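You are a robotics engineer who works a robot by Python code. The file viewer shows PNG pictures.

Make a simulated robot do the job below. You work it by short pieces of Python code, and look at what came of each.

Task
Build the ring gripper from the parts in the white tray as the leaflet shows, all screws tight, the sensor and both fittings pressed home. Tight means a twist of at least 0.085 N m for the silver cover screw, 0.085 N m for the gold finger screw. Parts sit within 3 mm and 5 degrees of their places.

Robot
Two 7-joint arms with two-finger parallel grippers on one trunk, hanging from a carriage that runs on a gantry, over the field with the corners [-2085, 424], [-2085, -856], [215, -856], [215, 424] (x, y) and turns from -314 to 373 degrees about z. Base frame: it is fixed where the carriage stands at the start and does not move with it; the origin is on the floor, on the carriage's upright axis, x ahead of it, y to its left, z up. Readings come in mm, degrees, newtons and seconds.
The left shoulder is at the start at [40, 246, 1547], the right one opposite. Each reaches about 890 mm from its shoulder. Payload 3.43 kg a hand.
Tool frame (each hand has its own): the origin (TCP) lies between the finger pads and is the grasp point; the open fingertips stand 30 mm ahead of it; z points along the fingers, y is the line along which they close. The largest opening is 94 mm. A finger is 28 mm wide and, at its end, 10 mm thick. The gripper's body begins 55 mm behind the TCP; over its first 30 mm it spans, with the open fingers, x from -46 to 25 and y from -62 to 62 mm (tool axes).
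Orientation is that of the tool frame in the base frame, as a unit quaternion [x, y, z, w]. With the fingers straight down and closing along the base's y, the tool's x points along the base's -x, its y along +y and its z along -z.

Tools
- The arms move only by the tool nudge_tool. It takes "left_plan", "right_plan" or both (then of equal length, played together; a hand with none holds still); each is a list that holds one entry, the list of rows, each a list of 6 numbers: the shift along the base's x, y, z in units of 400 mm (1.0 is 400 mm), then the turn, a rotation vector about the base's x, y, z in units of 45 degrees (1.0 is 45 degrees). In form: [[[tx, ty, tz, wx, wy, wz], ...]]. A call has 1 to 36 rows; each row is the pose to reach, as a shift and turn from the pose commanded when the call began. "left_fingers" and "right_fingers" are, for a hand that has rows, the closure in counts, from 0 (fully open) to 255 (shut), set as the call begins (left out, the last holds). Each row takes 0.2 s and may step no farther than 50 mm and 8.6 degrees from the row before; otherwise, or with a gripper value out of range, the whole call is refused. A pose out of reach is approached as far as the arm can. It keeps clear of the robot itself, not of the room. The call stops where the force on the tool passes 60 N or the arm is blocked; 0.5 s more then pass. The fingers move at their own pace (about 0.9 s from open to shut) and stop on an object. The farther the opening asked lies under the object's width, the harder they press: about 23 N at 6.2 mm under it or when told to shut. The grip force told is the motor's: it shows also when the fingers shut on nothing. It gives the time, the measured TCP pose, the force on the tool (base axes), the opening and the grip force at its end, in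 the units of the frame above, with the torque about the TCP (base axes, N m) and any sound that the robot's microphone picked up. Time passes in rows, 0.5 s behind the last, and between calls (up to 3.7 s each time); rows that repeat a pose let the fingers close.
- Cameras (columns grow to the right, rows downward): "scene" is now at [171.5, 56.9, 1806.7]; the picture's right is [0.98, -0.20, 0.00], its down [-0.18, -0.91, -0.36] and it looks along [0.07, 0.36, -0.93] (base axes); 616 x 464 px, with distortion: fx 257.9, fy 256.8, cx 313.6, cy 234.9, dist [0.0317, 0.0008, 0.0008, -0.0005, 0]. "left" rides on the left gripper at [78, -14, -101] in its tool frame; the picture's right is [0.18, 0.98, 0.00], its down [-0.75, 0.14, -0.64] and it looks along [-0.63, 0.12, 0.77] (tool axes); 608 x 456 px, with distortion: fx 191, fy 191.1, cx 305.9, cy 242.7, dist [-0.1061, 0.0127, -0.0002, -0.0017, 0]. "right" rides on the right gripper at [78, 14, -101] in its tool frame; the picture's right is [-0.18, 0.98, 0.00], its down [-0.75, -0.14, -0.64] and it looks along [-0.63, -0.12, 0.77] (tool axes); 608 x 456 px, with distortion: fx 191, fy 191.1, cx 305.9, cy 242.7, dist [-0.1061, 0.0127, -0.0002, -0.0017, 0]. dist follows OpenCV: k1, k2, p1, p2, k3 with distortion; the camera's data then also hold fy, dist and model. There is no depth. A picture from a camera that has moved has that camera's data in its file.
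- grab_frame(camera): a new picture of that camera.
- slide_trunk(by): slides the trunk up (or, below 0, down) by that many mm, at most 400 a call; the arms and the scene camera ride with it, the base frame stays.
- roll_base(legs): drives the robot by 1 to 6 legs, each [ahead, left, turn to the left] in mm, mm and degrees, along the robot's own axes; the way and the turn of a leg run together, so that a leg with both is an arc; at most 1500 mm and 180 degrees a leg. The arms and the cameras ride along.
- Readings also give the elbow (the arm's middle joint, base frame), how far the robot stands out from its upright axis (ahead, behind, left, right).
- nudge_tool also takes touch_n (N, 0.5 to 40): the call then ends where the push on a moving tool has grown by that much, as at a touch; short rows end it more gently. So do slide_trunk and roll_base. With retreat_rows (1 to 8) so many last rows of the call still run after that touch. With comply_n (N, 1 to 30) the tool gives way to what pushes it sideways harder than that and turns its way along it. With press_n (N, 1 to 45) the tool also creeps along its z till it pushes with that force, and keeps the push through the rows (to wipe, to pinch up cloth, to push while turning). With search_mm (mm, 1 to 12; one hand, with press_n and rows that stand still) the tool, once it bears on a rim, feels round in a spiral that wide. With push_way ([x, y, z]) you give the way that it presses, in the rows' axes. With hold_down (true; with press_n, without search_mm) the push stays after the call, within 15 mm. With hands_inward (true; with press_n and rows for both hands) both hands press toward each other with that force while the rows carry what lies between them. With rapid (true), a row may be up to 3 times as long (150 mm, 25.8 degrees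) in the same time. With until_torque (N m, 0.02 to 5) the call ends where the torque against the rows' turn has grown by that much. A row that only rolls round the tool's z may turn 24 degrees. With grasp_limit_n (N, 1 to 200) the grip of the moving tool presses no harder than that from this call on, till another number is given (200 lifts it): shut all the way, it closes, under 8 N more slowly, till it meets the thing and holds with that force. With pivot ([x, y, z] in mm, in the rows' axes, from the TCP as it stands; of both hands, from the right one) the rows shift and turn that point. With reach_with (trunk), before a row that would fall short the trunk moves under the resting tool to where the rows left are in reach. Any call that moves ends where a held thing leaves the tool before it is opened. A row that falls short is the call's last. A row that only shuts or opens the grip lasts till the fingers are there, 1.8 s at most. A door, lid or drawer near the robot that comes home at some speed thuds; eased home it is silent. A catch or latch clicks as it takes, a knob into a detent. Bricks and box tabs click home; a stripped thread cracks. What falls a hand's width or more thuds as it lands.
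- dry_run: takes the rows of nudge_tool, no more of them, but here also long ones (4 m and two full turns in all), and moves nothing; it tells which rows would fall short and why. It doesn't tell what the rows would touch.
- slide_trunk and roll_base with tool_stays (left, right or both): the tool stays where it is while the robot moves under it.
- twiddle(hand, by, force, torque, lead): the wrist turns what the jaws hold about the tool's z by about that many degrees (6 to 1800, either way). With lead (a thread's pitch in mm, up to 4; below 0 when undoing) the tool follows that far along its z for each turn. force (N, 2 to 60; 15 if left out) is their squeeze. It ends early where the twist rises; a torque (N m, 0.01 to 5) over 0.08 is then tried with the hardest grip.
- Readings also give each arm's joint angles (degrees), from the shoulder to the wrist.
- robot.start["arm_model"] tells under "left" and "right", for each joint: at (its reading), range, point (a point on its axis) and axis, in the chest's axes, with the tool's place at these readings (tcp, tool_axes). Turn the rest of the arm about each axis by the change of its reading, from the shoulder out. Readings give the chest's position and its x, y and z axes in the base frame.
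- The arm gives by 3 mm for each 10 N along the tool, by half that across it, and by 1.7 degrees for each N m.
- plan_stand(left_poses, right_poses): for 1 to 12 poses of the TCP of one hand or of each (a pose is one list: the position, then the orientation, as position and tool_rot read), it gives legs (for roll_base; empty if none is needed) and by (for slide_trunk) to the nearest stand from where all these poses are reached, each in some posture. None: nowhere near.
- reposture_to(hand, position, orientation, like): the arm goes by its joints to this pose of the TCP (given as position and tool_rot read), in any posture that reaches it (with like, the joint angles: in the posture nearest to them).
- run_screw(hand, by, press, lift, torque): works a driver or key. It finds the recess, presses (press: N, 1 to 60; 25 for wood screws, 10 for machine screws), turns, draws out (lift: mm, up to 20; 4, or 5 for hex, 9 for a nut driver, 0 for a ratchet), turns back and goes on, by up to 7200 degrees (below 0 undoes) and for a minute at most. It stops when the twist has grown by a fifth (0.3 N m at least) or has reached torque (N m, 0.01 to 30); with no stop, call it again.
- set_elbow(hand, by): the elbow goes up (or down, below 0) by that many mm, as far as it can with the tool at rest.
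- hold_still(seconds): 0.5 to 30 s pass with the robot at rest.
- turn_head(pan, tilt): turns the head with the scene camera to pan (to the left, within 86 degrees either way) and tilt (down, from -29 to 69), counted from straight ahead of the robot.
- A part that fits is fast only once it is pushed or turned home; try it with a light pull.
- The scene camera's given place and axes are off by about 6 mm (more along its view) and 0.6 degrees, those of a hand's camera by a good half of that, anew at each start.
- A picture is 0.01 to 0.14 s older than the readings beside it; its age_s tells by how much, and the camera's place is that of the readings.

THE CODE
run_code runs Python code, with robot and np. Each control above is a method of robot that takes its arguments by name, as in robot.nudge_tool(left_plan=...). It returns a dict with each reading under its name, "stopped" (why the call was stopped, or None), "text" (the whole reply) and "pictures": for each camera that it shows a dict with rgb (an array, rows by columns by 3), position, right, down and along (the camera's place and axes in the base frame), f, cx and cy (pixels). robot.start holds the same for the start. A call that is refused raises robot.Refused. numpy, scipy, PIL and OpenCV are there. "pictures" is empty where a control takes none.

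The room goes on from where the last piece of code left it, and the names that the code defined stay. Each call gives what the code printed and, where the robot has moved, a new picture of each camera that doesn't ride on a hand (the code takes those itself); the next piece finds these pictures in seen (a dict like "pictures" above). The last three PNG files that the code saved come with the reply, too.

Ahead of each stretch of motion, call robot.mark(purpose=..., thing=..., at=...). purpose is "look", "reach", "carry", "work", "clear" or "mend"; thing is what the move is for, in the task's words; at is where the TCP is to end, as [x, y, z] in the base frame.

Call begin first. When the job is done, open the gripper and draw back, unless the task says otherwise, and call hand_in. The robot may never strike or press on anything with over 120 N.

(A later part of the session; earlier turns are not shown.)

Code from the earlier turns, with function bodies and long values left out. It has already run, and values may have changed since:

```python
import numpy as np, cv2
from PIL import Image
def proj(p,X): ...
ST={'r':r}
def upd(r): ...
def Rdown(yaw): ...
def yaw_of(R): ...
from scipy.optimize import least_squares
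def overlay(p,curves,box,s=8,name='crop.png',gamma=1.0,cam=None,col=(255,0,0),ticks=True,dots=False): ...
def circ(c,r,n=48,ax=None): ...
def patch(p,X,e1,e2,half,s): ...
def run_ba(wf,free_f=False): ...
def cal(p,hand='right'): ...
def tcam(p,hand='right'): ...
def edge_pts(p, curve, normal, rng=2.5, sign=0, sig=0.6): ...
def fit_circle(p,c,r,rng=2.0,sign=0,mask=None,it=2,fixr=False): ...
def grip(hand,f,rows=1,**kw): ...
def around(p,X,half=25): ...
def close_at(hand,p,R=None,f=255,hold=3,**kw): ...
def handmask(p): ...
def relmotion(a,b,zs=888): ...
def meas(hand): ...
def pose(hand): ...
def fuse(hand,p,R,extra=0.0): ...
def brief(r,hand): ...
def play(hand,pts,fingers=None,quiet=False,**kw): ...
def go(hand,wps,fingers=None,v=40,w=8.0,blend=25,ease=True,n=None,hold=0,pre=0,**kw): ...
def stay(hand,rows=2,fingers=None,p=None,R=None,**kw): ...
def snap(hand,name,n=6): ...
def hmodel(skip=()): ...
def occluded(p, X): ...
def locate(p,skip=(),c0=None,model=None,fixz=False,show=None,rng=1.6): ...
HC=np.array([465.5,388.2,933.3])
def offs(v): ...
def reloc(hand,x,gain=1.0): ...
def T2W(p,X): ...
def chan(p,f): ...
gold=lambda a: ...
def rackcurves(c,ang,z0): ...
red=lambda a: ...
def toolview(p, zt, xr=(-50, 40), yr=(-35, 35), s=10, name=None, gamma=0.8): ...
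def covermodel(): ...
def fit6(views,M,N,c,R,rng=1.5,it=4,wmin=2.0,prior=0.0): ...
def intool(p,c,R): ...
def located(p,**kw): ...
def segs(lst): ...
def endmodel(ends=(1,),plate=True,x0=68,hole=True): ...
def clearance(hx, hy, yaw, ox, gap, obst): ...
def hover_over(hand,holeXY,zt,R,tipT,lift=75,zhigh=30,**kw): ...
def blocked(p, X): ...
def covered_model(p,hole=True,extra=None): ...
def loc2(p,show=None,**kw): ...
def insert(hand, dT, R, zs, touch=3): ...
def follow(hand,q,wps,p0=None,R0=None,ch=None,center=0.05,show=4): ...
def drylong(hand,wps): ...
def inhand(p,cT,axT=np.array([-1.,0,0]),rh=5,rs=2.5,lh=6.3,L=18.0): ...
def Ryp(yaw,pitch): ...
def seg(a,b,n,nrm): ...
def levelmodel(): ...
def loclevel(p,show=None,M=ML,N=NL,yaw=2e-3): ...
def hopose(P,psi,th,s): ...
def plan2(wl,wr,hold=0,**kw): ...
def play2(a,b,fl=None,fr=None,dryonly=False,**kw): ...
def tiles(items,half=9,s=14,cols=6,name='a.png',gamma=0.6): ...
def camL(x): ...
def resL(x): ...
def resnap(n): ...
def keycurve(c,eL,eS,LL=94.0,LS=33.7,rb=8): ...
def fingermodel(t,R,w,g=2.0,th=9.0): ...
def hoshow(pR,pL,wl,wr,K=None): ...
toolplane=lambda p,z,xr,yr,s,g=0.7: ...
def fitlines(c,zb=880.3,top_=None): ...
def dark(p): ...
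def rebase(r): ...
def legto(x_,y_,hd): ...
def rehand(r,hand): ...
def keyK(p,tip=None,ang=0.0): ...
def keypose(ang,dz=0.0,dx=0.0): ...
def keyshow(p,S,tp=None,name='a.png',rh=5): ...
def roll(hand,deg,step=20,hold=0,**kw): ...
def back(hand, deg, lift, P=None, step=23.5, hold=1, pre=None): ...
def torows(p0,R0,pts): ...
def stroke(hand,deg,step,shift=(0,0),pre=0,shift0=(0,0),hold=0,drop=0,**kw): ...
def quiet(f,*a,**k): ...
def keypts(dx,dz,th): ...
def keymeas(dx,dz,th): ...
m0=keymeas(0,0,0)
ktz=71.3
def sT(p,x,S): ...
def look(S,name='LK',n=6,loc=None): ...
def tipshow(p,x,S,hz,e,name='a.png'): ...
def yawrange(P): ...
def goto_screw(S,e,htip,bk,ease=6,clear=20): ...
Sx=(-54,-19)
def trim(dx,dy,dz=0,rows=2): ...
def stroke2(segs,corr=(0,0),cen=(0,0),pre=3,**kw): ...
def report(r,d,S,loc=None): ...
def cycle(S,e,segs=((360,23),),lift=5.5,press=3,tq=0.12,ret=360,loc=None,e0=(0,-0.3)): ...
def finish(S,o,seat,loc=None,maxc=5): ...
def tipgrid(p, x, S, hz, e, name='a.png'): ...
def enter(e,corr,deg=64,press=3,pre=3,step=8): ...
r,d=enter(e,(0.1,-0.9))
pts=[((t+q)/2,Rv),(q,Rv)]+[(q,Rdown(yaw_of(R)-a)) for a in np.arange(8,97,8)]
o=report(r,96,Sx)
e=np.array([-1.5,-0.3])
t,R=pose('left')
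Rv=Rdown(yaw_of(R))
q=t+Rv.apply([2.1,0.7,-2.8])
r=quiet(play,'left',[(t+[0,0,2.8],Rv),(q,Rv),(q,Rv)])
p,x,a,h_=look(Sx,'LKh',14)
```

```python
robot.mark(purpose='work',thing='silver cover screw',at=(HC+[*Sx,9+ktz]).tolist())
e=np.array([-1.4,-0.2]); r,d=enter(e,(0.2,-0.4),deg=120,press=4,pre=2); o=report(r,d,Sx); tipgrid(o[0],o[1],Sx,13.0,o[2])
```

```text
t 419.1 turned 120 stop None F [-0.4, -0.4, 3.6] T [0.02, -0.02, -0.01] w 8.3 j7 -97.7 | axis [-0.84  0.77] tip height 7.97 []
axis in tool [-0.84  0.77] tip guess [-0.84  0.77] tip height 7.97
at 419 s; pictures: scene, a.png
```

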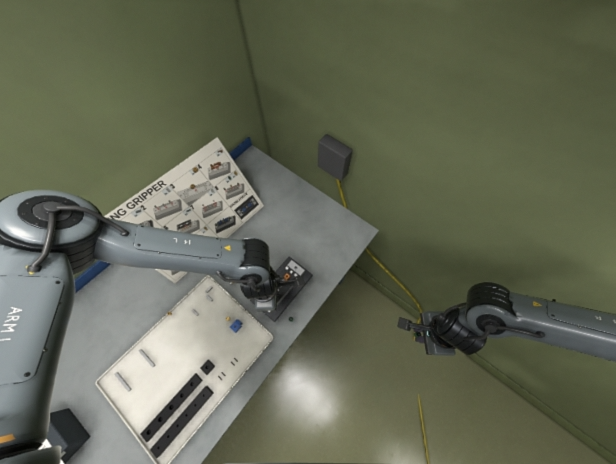

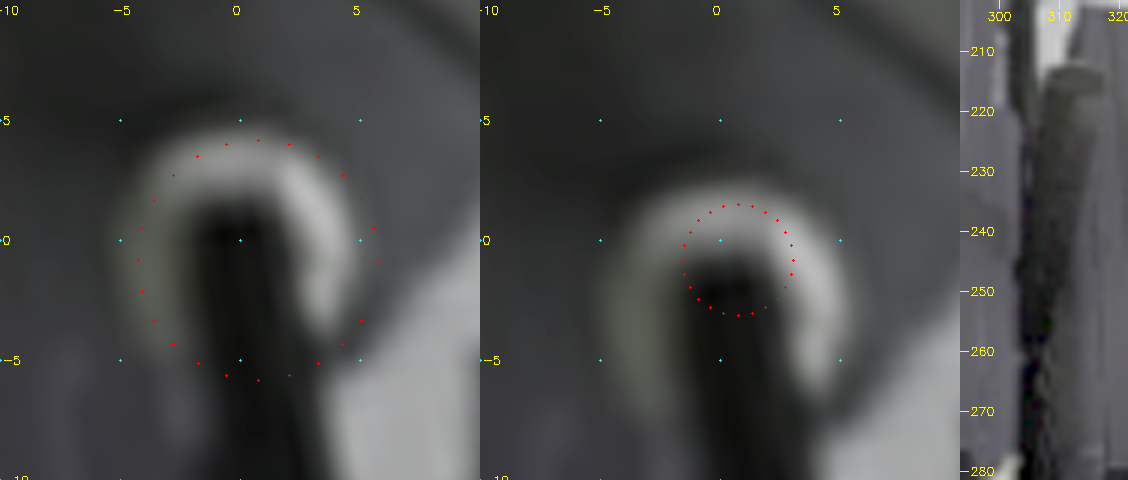

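```python
def loc3(p,show=None,model=None):
    m=model(p) if model else covered_model(p); mp,_=meas(p['raw']['hand']) if p.get('fresh',True) else (p['t'],0)
    p['fresh']=False
    if 'dm' not in p: p['dm']=p['t']-mp
    c0=HC+p['dm']*[0.5,0.5,0.8]
    x=quiet(locate,p,model=m,rng=2.0,c0=c0); x=quiet(locate,p,model=m,rng=1.3,c0=x[:3])
    if show:
        X=m[0]+x[:3];X=X[~occluded(p,X)];uv=proj(p,X);lo=np.maximum(uv.min(0)-10,0);hi=np.minimum(uv.max(0)+10,[608,300])
        overlay(p,[q for q in X],(*lo,*hi),max(2,int(1100/max(hi-lo))),show,0.6)
    return x
def look(S,name='LK',n=8,loc=None):
    p=snap('left',name,n); x=loc3(p,model=loc); ax,h_=sT(p,x,S); print('   (by the readings: tip height %.1f)'%(p['t'][2]-p['dm'][2]-ktz-HC[2])); return p,x,ax,h_
p,x,a,h_=look(Sx); print(a,h_)
r,d=stroke2(((78,9),),pre=0,cen=(-0.6,0),until_torque=0.10); o=report(r,d,Sx); tipgrid(o[0],o[1],Sx,12.5,o[2])
```

```text
(by the readings: tip height 8.9)
[-0.83  0.75] 8.003986635237538
   (by the readings: tip height 9.6)
t 421.8 turned 78 stop None F [0.4, -0.4, 4.2] T [-0.01, 0.03, 0.0] w 8.3 j7 -172.3 | axis [ 0.7  -0.03] tip height 8.43 []
axis in tool [ 0.7  -0.03] tip guess [ 0.7  -0.03] tip height 8.43
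at 422 s; pictures: scene, a.png
```

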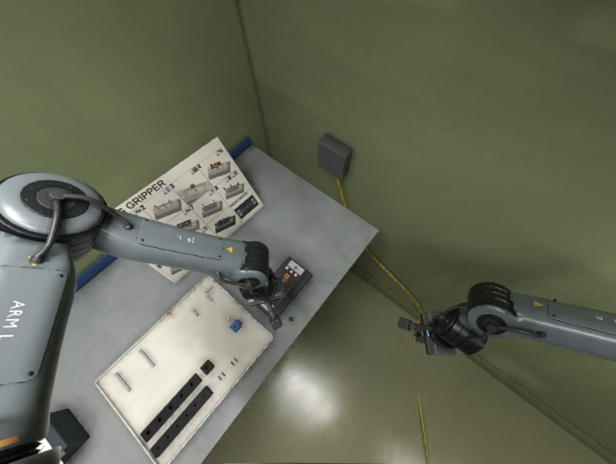

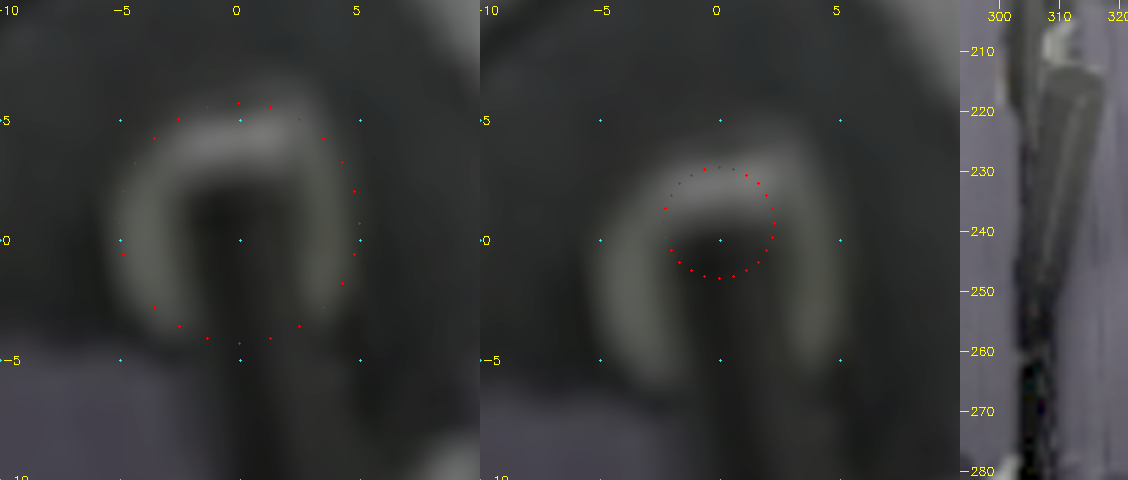

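```python
ktz=70.6
e=np.array([0.4,-0.3]); r=back('left',360,6); p,x,a,h_=look(Sx,'LKh',14); tipgrid(p,x,Sx,12.5,e)
```

```text
(by the readings: tip height 14.3)
axis in tool [0.85 0.03] tip guess [ 0.4 -0.3] tip height 14.72
at 426 s; pictures: scene, a.png
```

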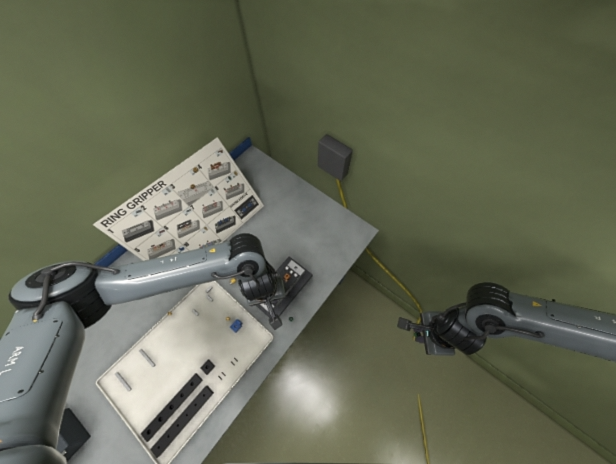

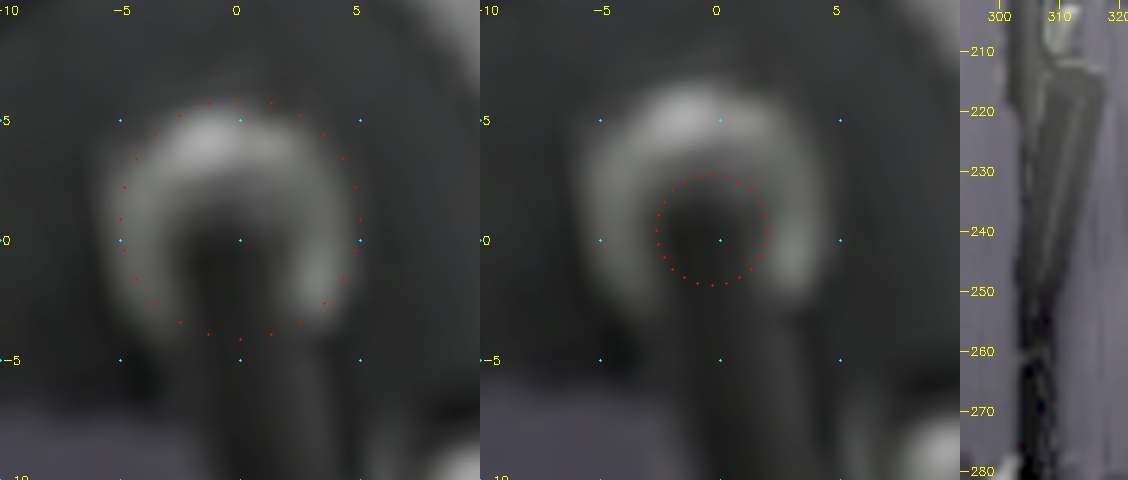

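```python
def snug(S,o,loc=None):
    if o[4]['stopped'] and 'torque' in o[4]['stopped'] and o[5]<347:
        r,d=stroke2(((min(24,364-o[5]),1.5),),pre=0,until_torque=0.13); return report(r,d,S,loc)
    return o
r,d=stroke2(((360,12),),(0.6,0),pre=3,press_n=3,until_torque=0.10); o=report(r,d,Sx)
o=snug(Sx,o); tipgrid(o[0],o[1],Sx,12,o[2])
```

```text
(by the readings: tip height 8.2)
t 433.3 turned 360 stop None F [0.5, -0.2, 3.3] T [-0.01, -0.01, 0.01] w 8.3 j7 -170.7 | axis [ 0.52 -0.5 ] tip height 7.91 []
axis in tool [ 0.52 -0.5 ] tip guess [ 0.52 -0.5 ] tip height 7.91
at 433 s; pictures: scene, a.png
```

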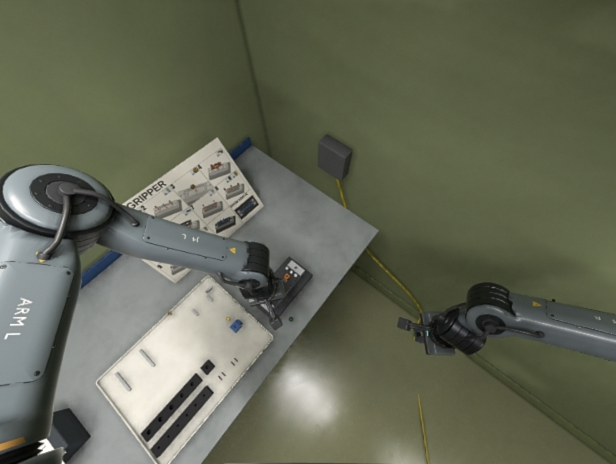

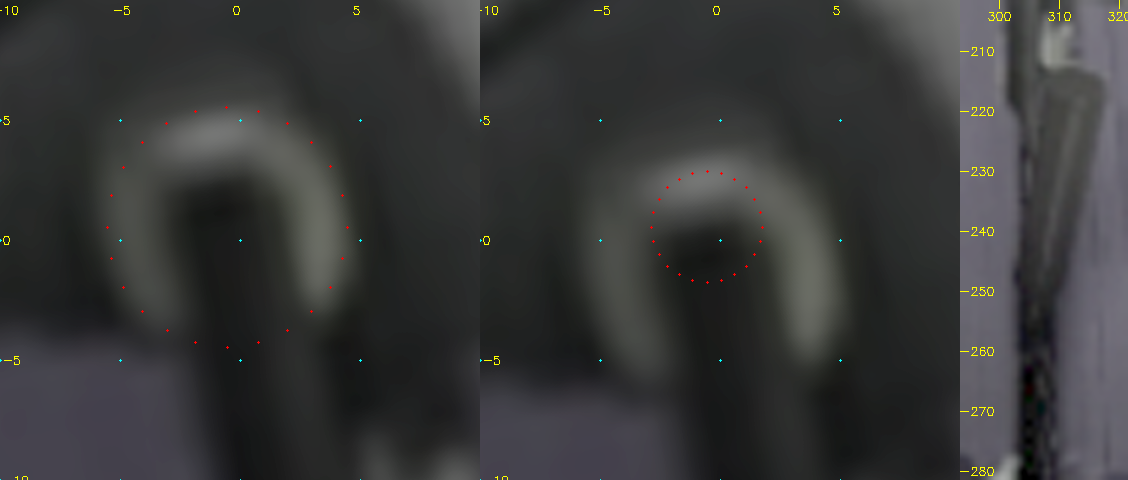

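```python
e=np.array([0.0,-0.6]); r=back('left',360,6.3); p,x,a,h_=look(Sx,'LKh',14); tipgrid(p,x,Sx,12.2,e)
```

```text
(by the readings: tip height 14.8)
axis in tool [0.19 0.16] tip guess [ 0.  -0.6] tip height 15.43
at 438 s; pictures: scene, a.png
```

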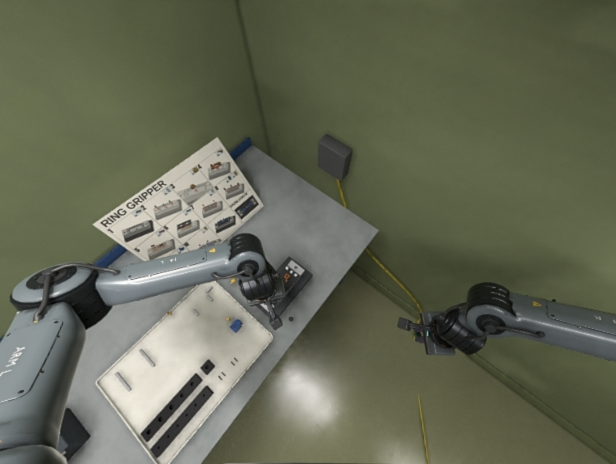

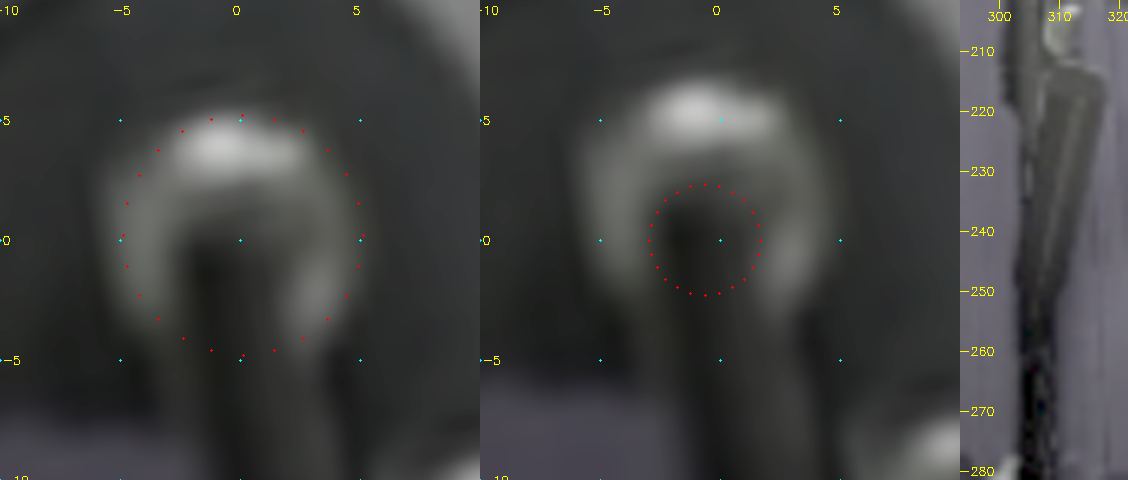

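```python
r,d=stroke2(((360,12),),(0.3,0.25),pre=3,press_n=3,until_torque=0.10); o=report(r,d,Sx)
o=snug(Sx,o); tipgrid(o[0],o[1],Sx,12,o[2])
```

```text
(by the readings: tip height 9.8)
t 443.0 turned 240 stop stopped in row 25 (left hand): the torque grew by the amount asked; the commanded pose is now the measured one F [0.1, -1.1, -0.3] T [-0.01, 0.0, -0.02] w 8.3 j7 -59.4 | axis [ 1.36 -0.78] tip height 8.54 []
   (by the readings: tip height 9.4)
t 445.2 turned 9 stop stopped in row 7 (left hand): the torque grew by the amount asked; the commanded pose is now the measured one F [0.3, 0.7, 0.4] T [-0.02, 0.07, 0.08] w 8.4 j7 -67.4 | axis [ 0.32 -0.49] tip height 7.96 []
axis in tool [ 0.32 -0.49] tip guess [ 0.32 -0.49] tip height 7.96
at 445 s; pictures: scene, a.png
```

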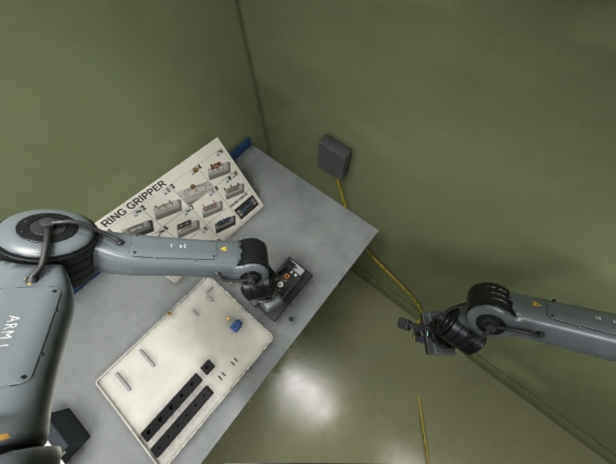

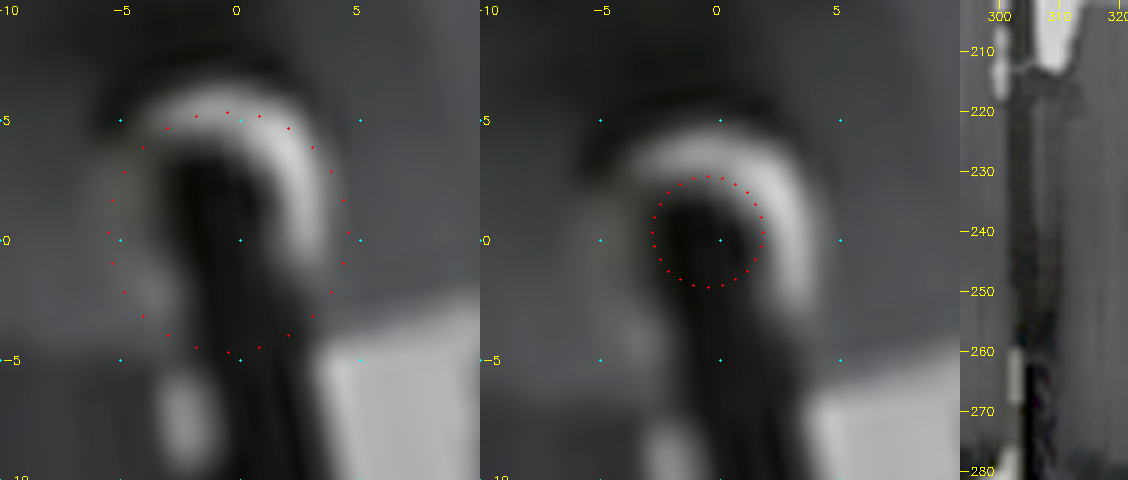

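```python
def twist(n=4):
    v=[ST['r']['left_torque'][2]]
    for i in range(n): v.append(upd(robot.hold_still(seconds=0.5))['left_torque'][2])
    print('twist',v,'mean %.3f'%np.mean(v)); return np.mean(v)
twist()
```

```text
twist [0.08, 0.09, 0.06, 0.06, 0.1] mean 0.078
at 447 s; pictures: scene
```

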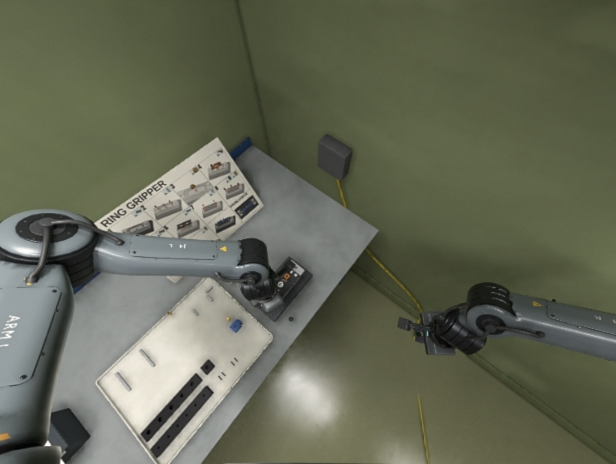

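```python
r,d=stroke2(((3,1.5),),pre=0); print(r['left_grip_width'],r['text'].split('head pan')[1]); twist(2)
```

```text
8.5 , tilt: [0.1, 66.0]
twist [0.2, 0.14, 0.16] mean 0.167
at 449 s; pictures: scene
```

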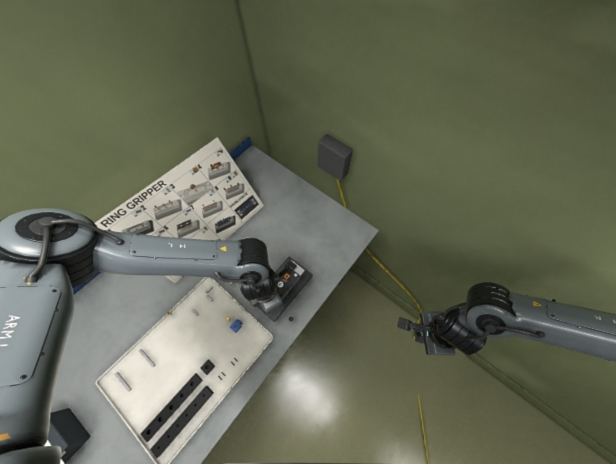

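```python
def yawrange(P,lo=-50):
    t,R=pose('left'); y0=yaw_of(R); b0=170-ST['r']['left_joint angles'][6]; best=None
    for b in np.arange(b0+lo,b0+70,3):
        pts=[(P,Rdown(y0))]+[(P,Rdown(y0+a)) for a in np.linspace(0,b,8)[1:]]
        if 'every row' in robot.dry_run(left_plan=[torows(t,R,pts)])['text']: best=b
        else: break
    return best
Sx=(54,-19); e=np.array([0.8,0.0]); look.x=np.r_[HC,0]
bk=yawrange(HC+[*Sx,19+ktz]); print(bk,yaw_of(pose('left')[1])+bk)
robot.mark(purpose='reach',thing='silver cover screw',at=(HC+[*Sx,19+ktz]).tolist())
r=goto_screw(Sx,e,18.5,bk-3,ease=8,clear=19.5)
p,x,a,h_=look(Sx,'LKh',14); tipgrid(p,x,Sx,16.3,e)
```

```text
265.2 245.97675497740423
left t 452.9 p [519.5, 370.2, 1022.0] inn [-0.9, 0.7, -0.9] yaw -117.1 z [0.0, -0.0, -1.0] F [0.9, -0.1, -0.2] T [-0.02, 0.0, -0.01] w 8.3 f 22.7 q [55, 17, -79, 80, -82, -33, 172]
   >> None ["left joints allow a turn about the tool's z of: [360.0, 0.0]"]
   (by the readings: tip height 17.6)
axis in tool [ 1.16 -0.68] tip guess [0.8 0. ] tip height 17.22
at 453 s; pictures: scene, a.png
```

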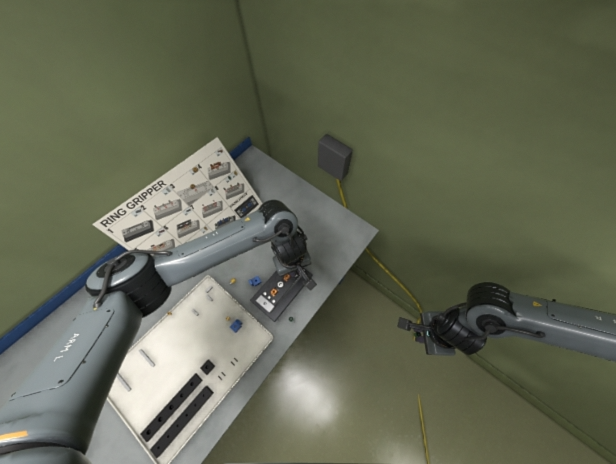

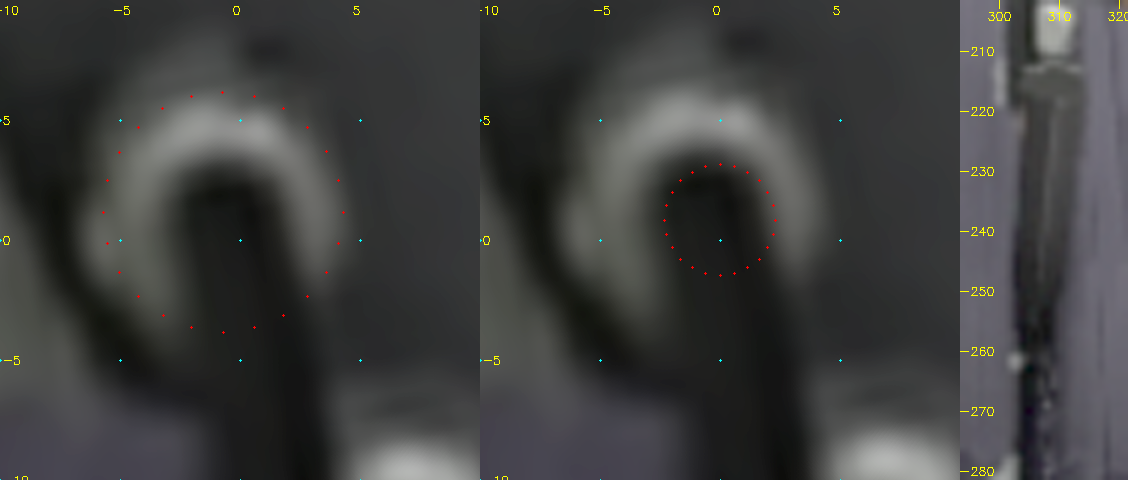

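```python
robot.mark(purpose='work',thing='silver cover screw',at=(HC+[*Sx,9+ktz]).tolist())
e=np.array([1.2,-0.8]); r,d=enter(e,(-0.1,0),deg=96,press=4,pre=2); o=report(r,d,Sx)
if o[3]<14.0:
    r,d=stroke2(((264,23),),pre=0,cen=o[2]-[0.2,-0.4],until_torque=0.10); o=report(r,d,Sx)
tipgrid(o[0],o[1],Sx,15.5,o[2])
```

```text
(by the readings: tip height 14.1)
t 456.2 turned 96 stop None F [0.0, 0.4, -0.5] T [-0.01, 0.03, 0.04] w 8.3 j7 80.6 | axis [2.29 0.09] tip height 13.84 []
   (by the readings: tip height 13.4)
t 459.7 turned 264 stop None F [0.1, 0.2, -4.0] T [0.05, -0.02, -0.02] w 8.3 j7 -163.5 | axis [ 0.8  -0.37] tip height 12.69 []
axis in tool [ 0.8  -0.37] tip guess [ 0.8  -0.37] tip height 12.69
at 460 s; pictures: scene, a.png
```

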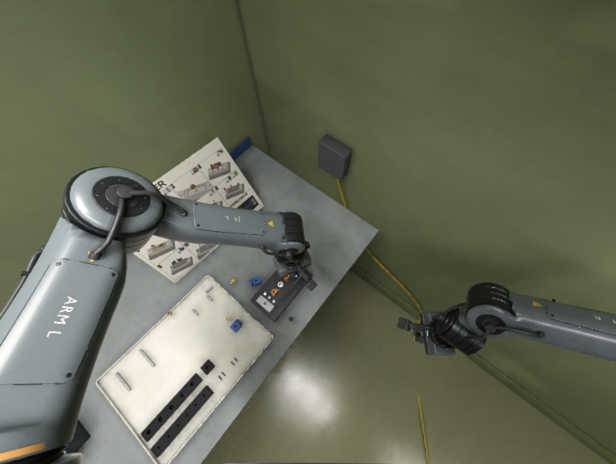

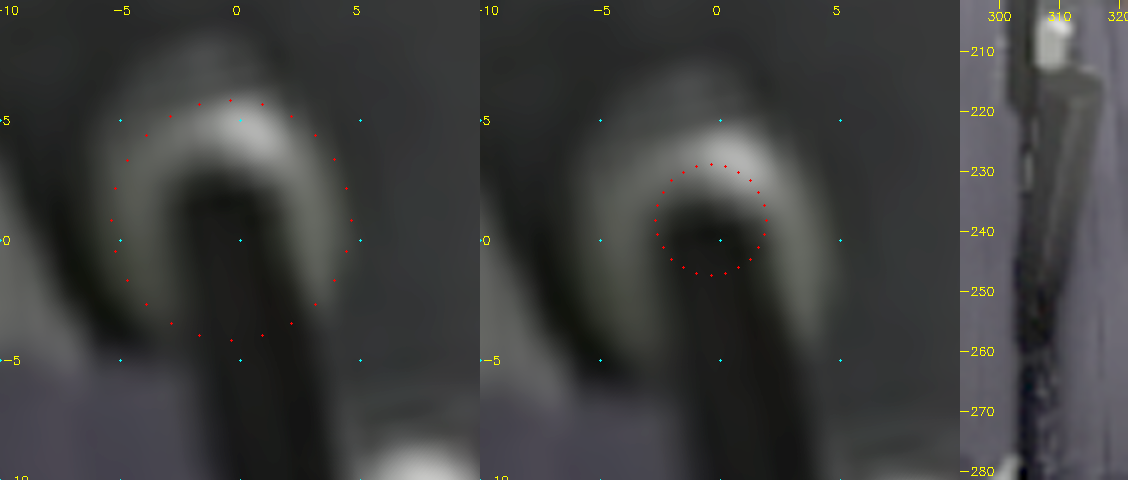

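```python
e=np.array([0.5,-0.5]); r=back('left',360,4.5); print(r['left_wrist_force'],r['stopped']); p,x,a,h_=look(Sx,'LKh',14); tipgrid(p,x,Sx,15.4,e)
```

```text
[-0.7, 1.1, -1.0] None
   (by the readings: tip height 18.3)
axis in tool [ 0.63 -0.34] tip guess [ 0.5 -0.5] tip height 17.86
at 464 s; pictures: scene, a.png
```

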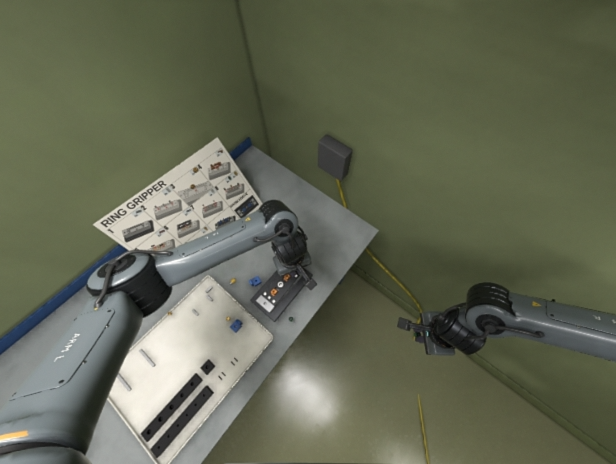

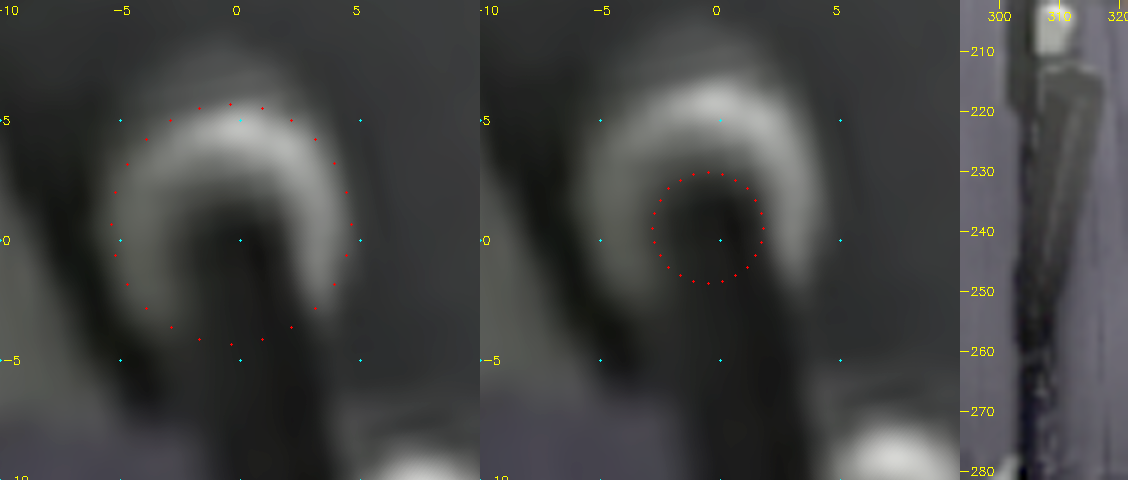

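```python
def turn_and_back(S,corr,hz,segs=((360,23),),loc=None,press=3,lift=5.6,e0=(0.2,-0.4),expect=None):
    r,d=stroke2(segs,corr,pre=3,press_n=press,until_torque=0.10); o=report(r,d,S,loc)
    if r['stopped'] or o[3]>hz-1.6:
        tipgrid(o[0],o[1],S,hz,o[2]); return o
    e=o[2].copy(); t,R=pose('left')
    if np.linalg.norm(e-e0)>0.9:
        quiet(play,'left',[(t+Rdown(yaw_of(R)).apply([*(e-e0),0]),Rdown(yaw_of(R)))]); e=np.array(e0)
    r=back('left',360,lift); p,x,a,h_=look(S,'LKh',14,loc); tipgrid(p,x,S,hz,e); return o
o=turn_and_back(Sx,(0.1,0.0),14.4)
```

```text
(by the readings: tip height 13.4)
t 469.0 turned 360 stop None F [0.2, -0.8, -0.6] T [-0.02, -0.04, 0.01] w 8.3 j7 -158.0 | axis [ 1.01 -0.21] tip height 13.07 []
axis in tool [ 1.01 -0.21] tip guess [ 1.01 -0.21] tip height 13.07
at 469 s; pictures: scene, a.png
```

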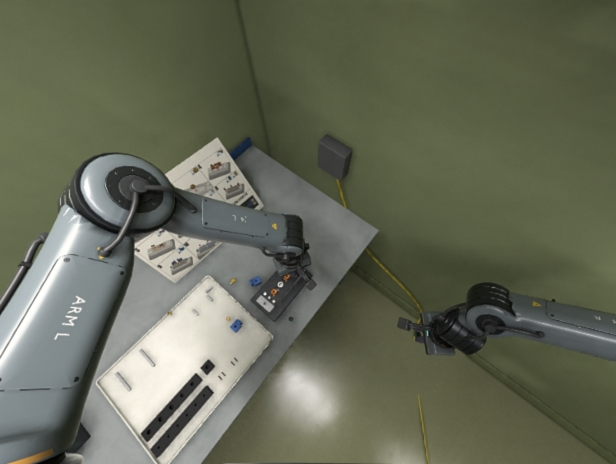

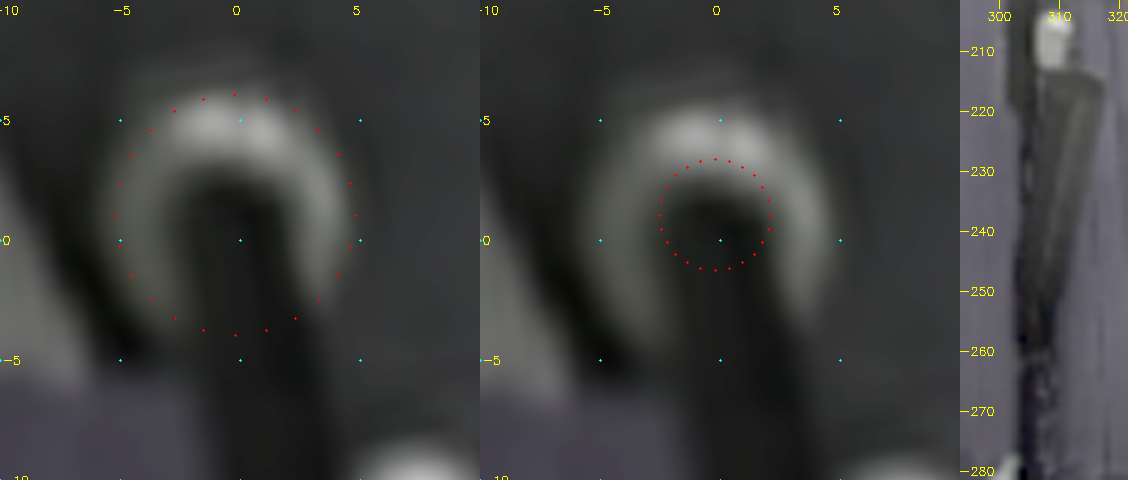

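```python
print(ST['r']['text'])
r=upd(robot.hold_still(seconds=0.5)); print(r['left_mean force'],r['left_position'],r['left_joint angles'])
print(robot.dry_run(left_plan=[[[0,0,-3/400,0,0,0]]])['text'])
```

```text
t: 469.0
left_position: [518.1, 371.9, 1017.1]
left_tool_rot: [-0.52, 0.854, -0.002, 0.001]
left_wrist_force: [0.2, -0.8, -0.6]
left_torque: [-0.02, -0.04, 0.01]
left_grip_width: 8.3
left_finger_force: 23.0
left_joint angles: [92.1, 2.0, -140.4, 88.8, -39.5, 3.0, -158.0]
left_elbow: [362.2, 476.8, 1502.3]
right_position: [594.0, -21.3, 1039.6]
right_tool_rot: [0.438, 0.899, 0.0, 0.002]
right_wrist_force: [0.4, 0.0, 0.6]
right_torque: [-0.04, 0.01, -0.01]
right_grip_width: 13.7
right_finger_force: 23.1
right_joint angles: [71.0, 65.4, -117.2, 127.0, -56.2, -32.0, -126.2]
right_elbow: [702.9, -254.2, 1445.0]
left joints allow a turn about the tool's z of: [10.0, -360.0]
trunk travel left (down, up): [-666.0, 115.0]
robot x, y, heading: [212.8, 54.8, 38.1]
stands out: [484.0, 94.0, 318.0, 619.0]
chest position: [213.1, 55.3, 1514.5]
chest axes: [[0.787, 0.617, 0.0], [-0.617, 0.787, 0.0], [0.0, 0.0, 1.0]]
head pan, tilt: [0.1, 66.0]
[-0.26, 0.48, -0.14] [518.2, 371.8, 1017.1] [92.0, 2.0, -140.4, 88.7, -39.5, 3.0, -157.9]
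every row is in reach
at 469 s; pictures: scene
```

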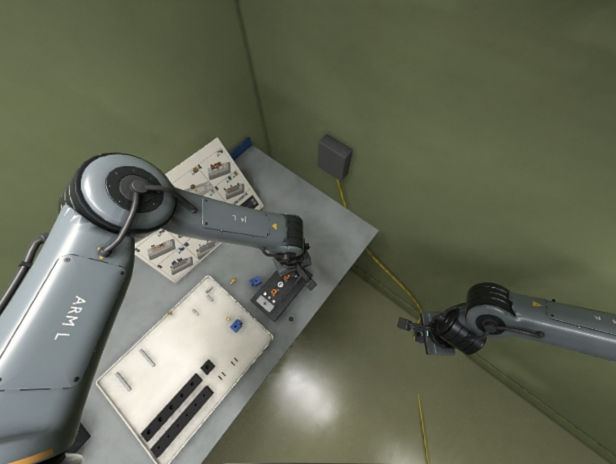

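```python
e=np.array([0.7,-0.4]); r=back('left',360,3.8); print(r['left_wrist_force'],r['stopped']); p,x,a,h_=look(Sx,'LKh',14); tipgrid(p,x,Sx,14.4,e)
```

```text
[0.5, -0.2, -0.2] None
   (by the readings: tip height 17.4)
axis in tool [ 1.37 -0.43] tip guess [ 0.7 -0.4] tip height 16.69
at 474 s; pictures: scene, a.png
```

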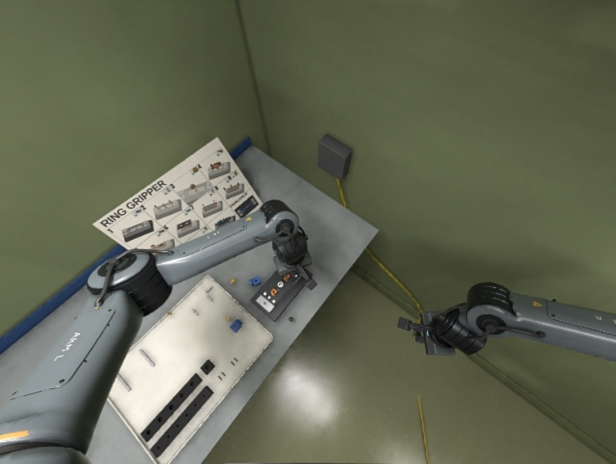

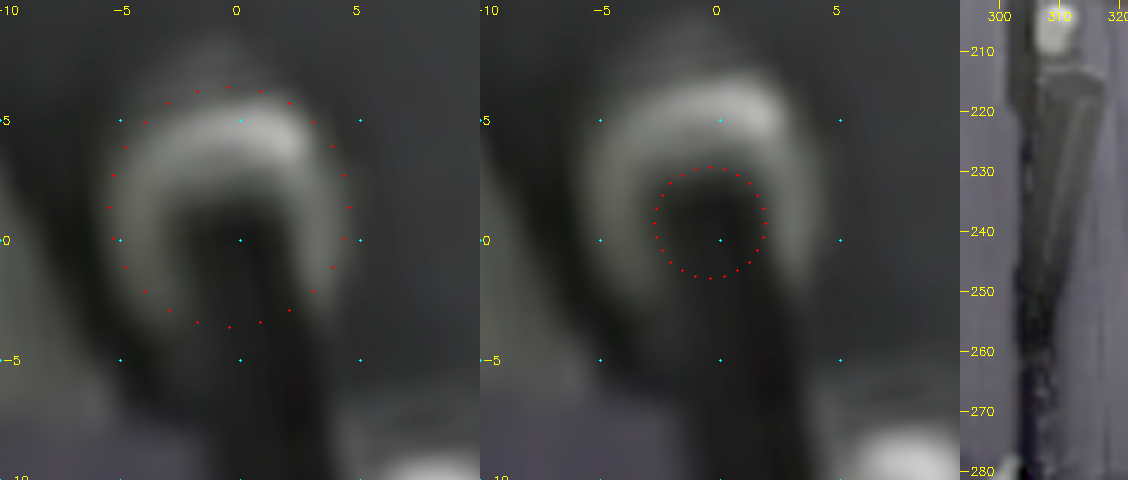

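```python
r,d=stroke2(((60,10),(300,23)),(0.3,0.0),pre=4,press_n=4.5,until_torque=0.10); o=report(r,d,Sx); tipgrid(o[0],o[1],Sx,13.5,o[2]); print(r['left_joint angles'])
```

```text
(by the readings: tip height 9.7)
t 479.5 turned 360 stop None F [0.1, 0.6, 3.0] T [-0.01, 0.0, 0.03] w 8.3 j7 -157.4 | axis [ 1.03 -0.06] tip height 9.26 []
axis in tool [ 1.03 -0.06] tip guess [ 1.03 -0.06] tip height 9.26
[92.4, 0.8, -142.0, 88.2, -38.0, 4.1, -157.4]
at 479 s; pictures: scene, a.png
```

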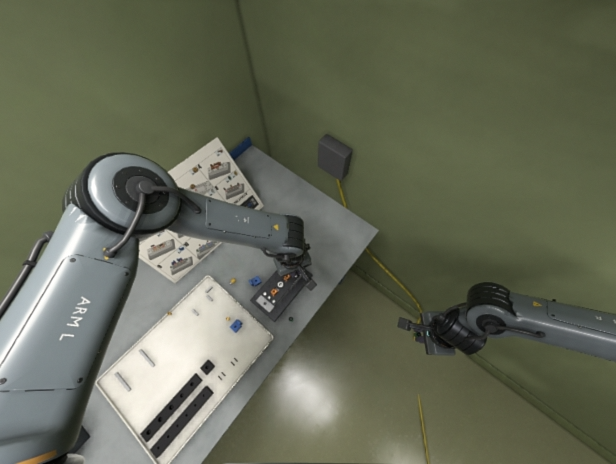

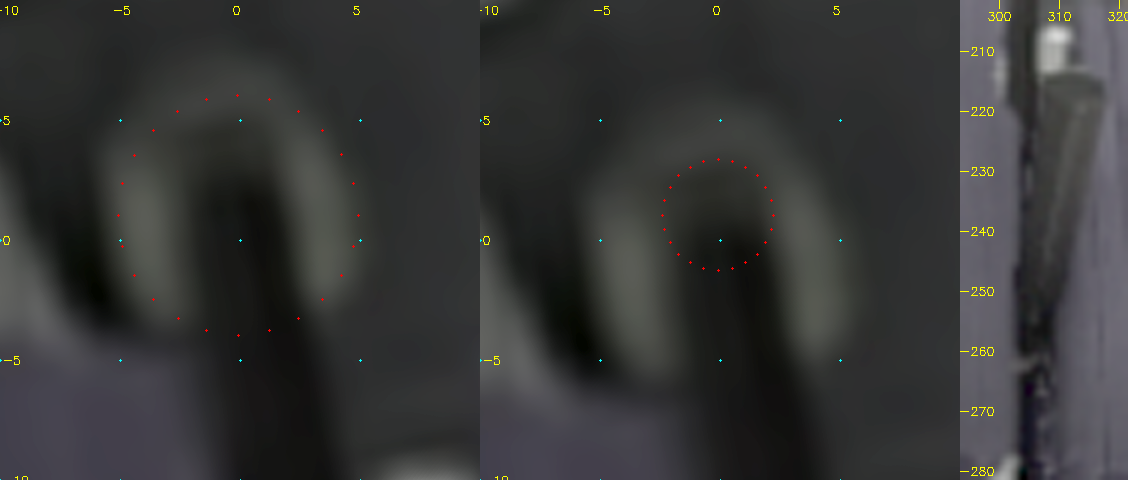

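```python
ktz=69.8
e=np.array([0.7,-0.1]); r=back('left',360,6.2); print(r['left_wrist_force'],r['stopped']); p,x,a,h_=look(Sx,'LKh',14); tipgrid(p,x,Sx,13.4,e)
```

```text
[-0.4, -0.4, 0.0] None
   (by the readings: tip height 15.0)
axis in tool [ 0.86 -0.31] tip guess [ 0.7 -0.1] tip height 14.92
at 484 s; pictures: scene, a.png
```

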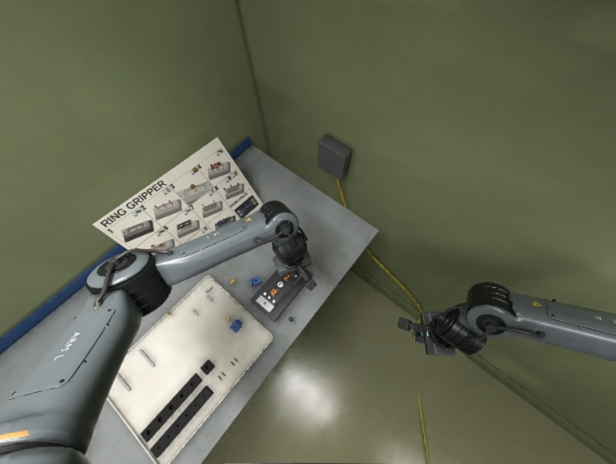

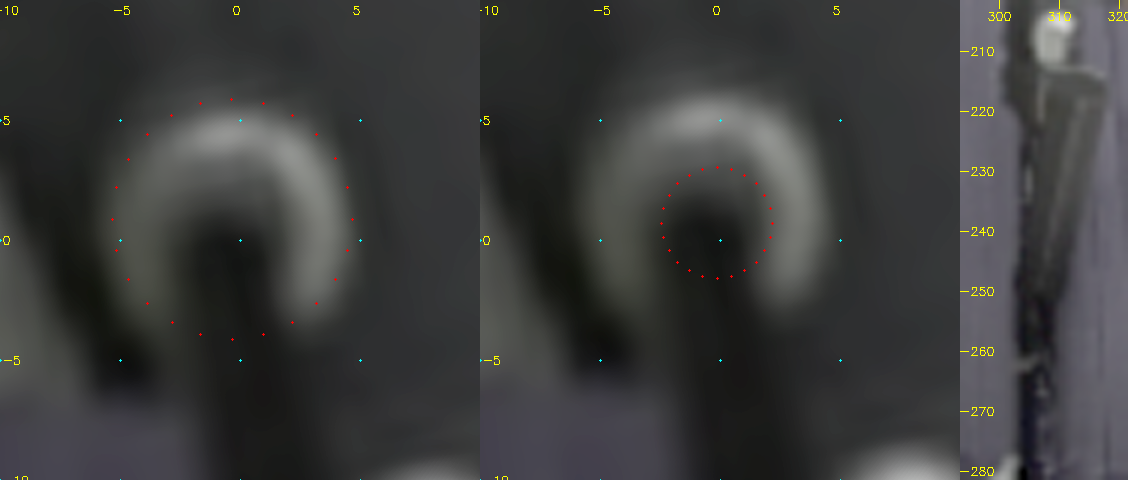

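```python
def snug(S,o,loc=None):
    if o[4]['stopped'] and 'torque' in o[4]['stopped'] and o[5]<345:
        r,d=stroke2(((min(26,364-o[5]),1.5),),pre=0,until_torque=0.17); o=report(r,d,S,loc)
        if r['stopped'] and r['left_torque'][2]<0.15: twist(2)
    return o
r,d=stroke2(((360,13),),(0.5,0.0),pre=3,press_n=3.5,until_torque=0.10); o=report(r,d,Sx); o=snug(Sx,o)
if not o[4]['stopped'] and o[3]<11:
    r=back('left',360,6.0); p,x,a,h_=look(Sx,'LKh',14); tipgrid(p,x,Sx,12.4,o[2])
else: tipgrid(o[0],o[1],Sx,12,o[2])
```

```text
(by the readings: tip height 9.1)
t 490.9 turned 360 stop None F [-0.1, -0.2, 3.6] T [-0.05, 0.01, -0.04] w 8.3 j7 -156.0 | axis [-0.02 -0.18] tip height 8.78 []
   (by the readings: tip height 13.5)
axis in tool [-0.57 -0.14] tip guess [-0.02 -0.18] tip height 13.18
at 495 s; pictures: scene, a.png
```

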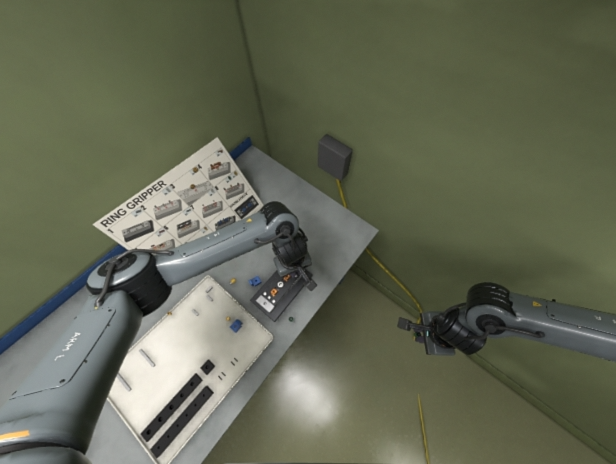

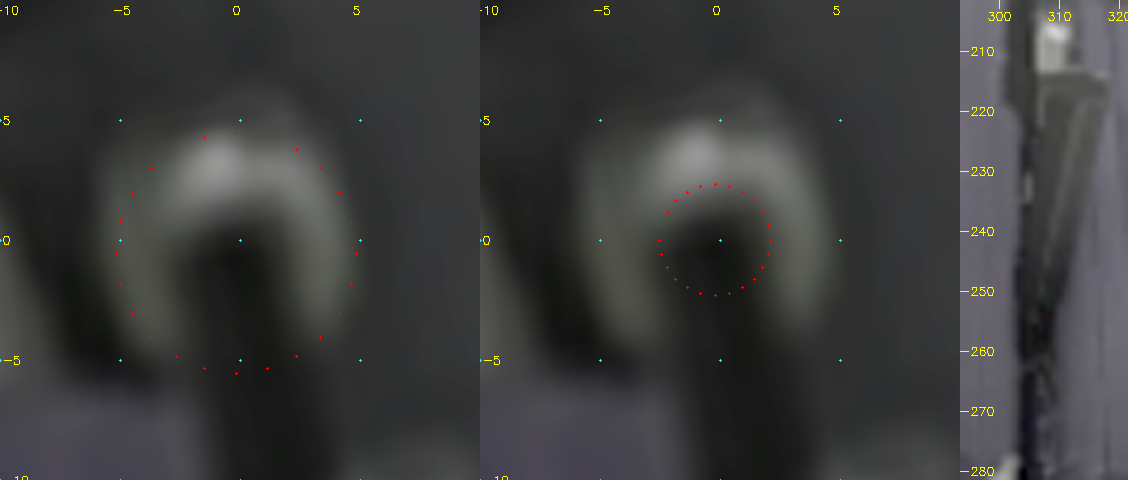

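```python
r,d=stroke2(((360,12),),(0.2,0.0),pre=3,press_n=3.5,until_torque=0.10); o=report(r,d,Sx); o=snug(Sx,o)
if not o[4]['stopped'] and o[3]<11:
    r=back('left',360,7.0); p,x,a,h_=look(Sx,'LKh',14); tipgrid(p,x,Sx,12.4,o[2])
else: tipgrid(o[0],o[1],Sx,12,o[2])
```

```text
(by the readings: tip height 7.6)
t 502.4 turned 360 stop None F [0.1, 0.4, 4.5] T [-0.01, 0.01, -0.02] w 8.3 j7 -155.7 | axis [-0.35  0.29] tip height 7.28 []
   (by the readings: tip height 12.5)
axis in tool [-0.42 -0.71] tip guess [-0.35  0.29] tip height 13.23
at 507 s; pictures: scene, a.png
```

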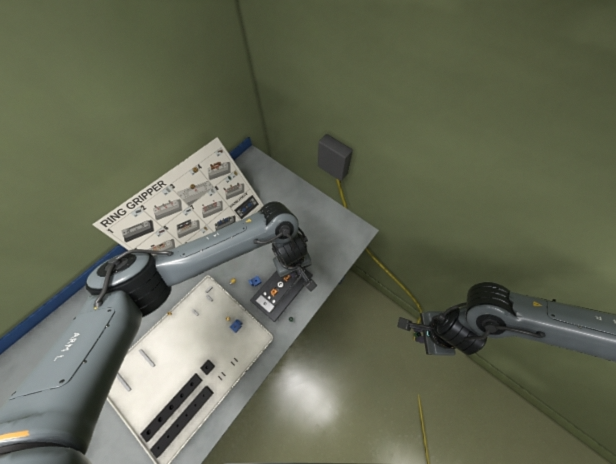

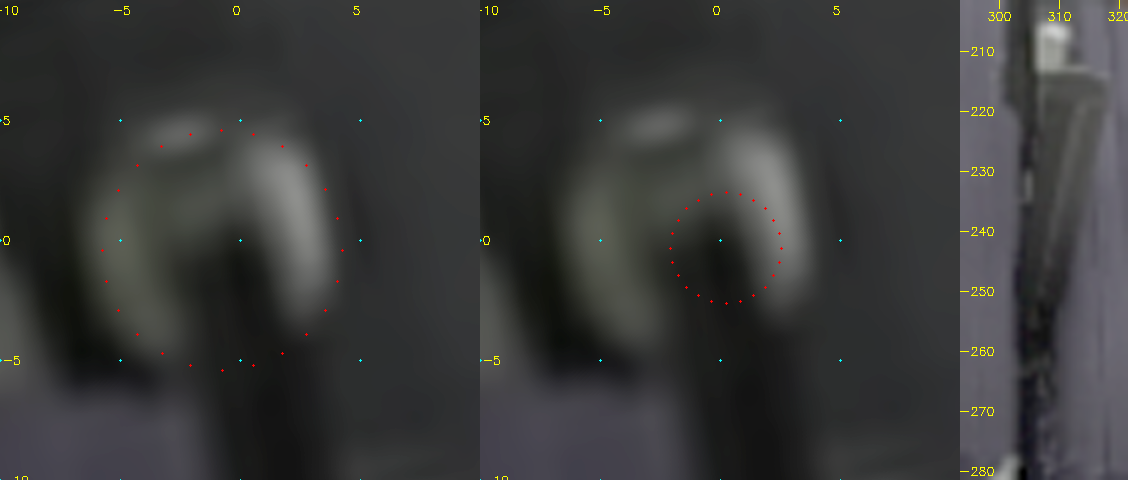

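```python
def keysolve(tx,vend,vcor):
    ob=np.array([tx,vend,vcor])-[0,210.0,257.3]+[0,m0[1],m0[2]]
    s=least_squares(lambda v:keymeas(*v)-ob,[0,0,0]); print(s.x,'tip z %.1f'%keypts(*s.x)[0][2])
p=snap('left','LKh',24); x=loc3(p)
a=overlay(p,[],(294,204,322,222),24,None,0.45); b=overlay(p,[],(294,252,322,274),24,None,0.35)
c=overlay(p,[circ(x[:3]+[sx*54,sy*19,hz],5) for sx,sy,hz in ((-1,-1,12),(-1,1,12),(1,1,16.3),(1,-1,12))],(285,175,440,240),6,None,0.6,dots=True)
Image.fromarray(np.vstack([a,b])).save('a.png'); Image.fromarray(c).save('b.png')
```

```text
at 507 s; pictures: a.png, b.png
```

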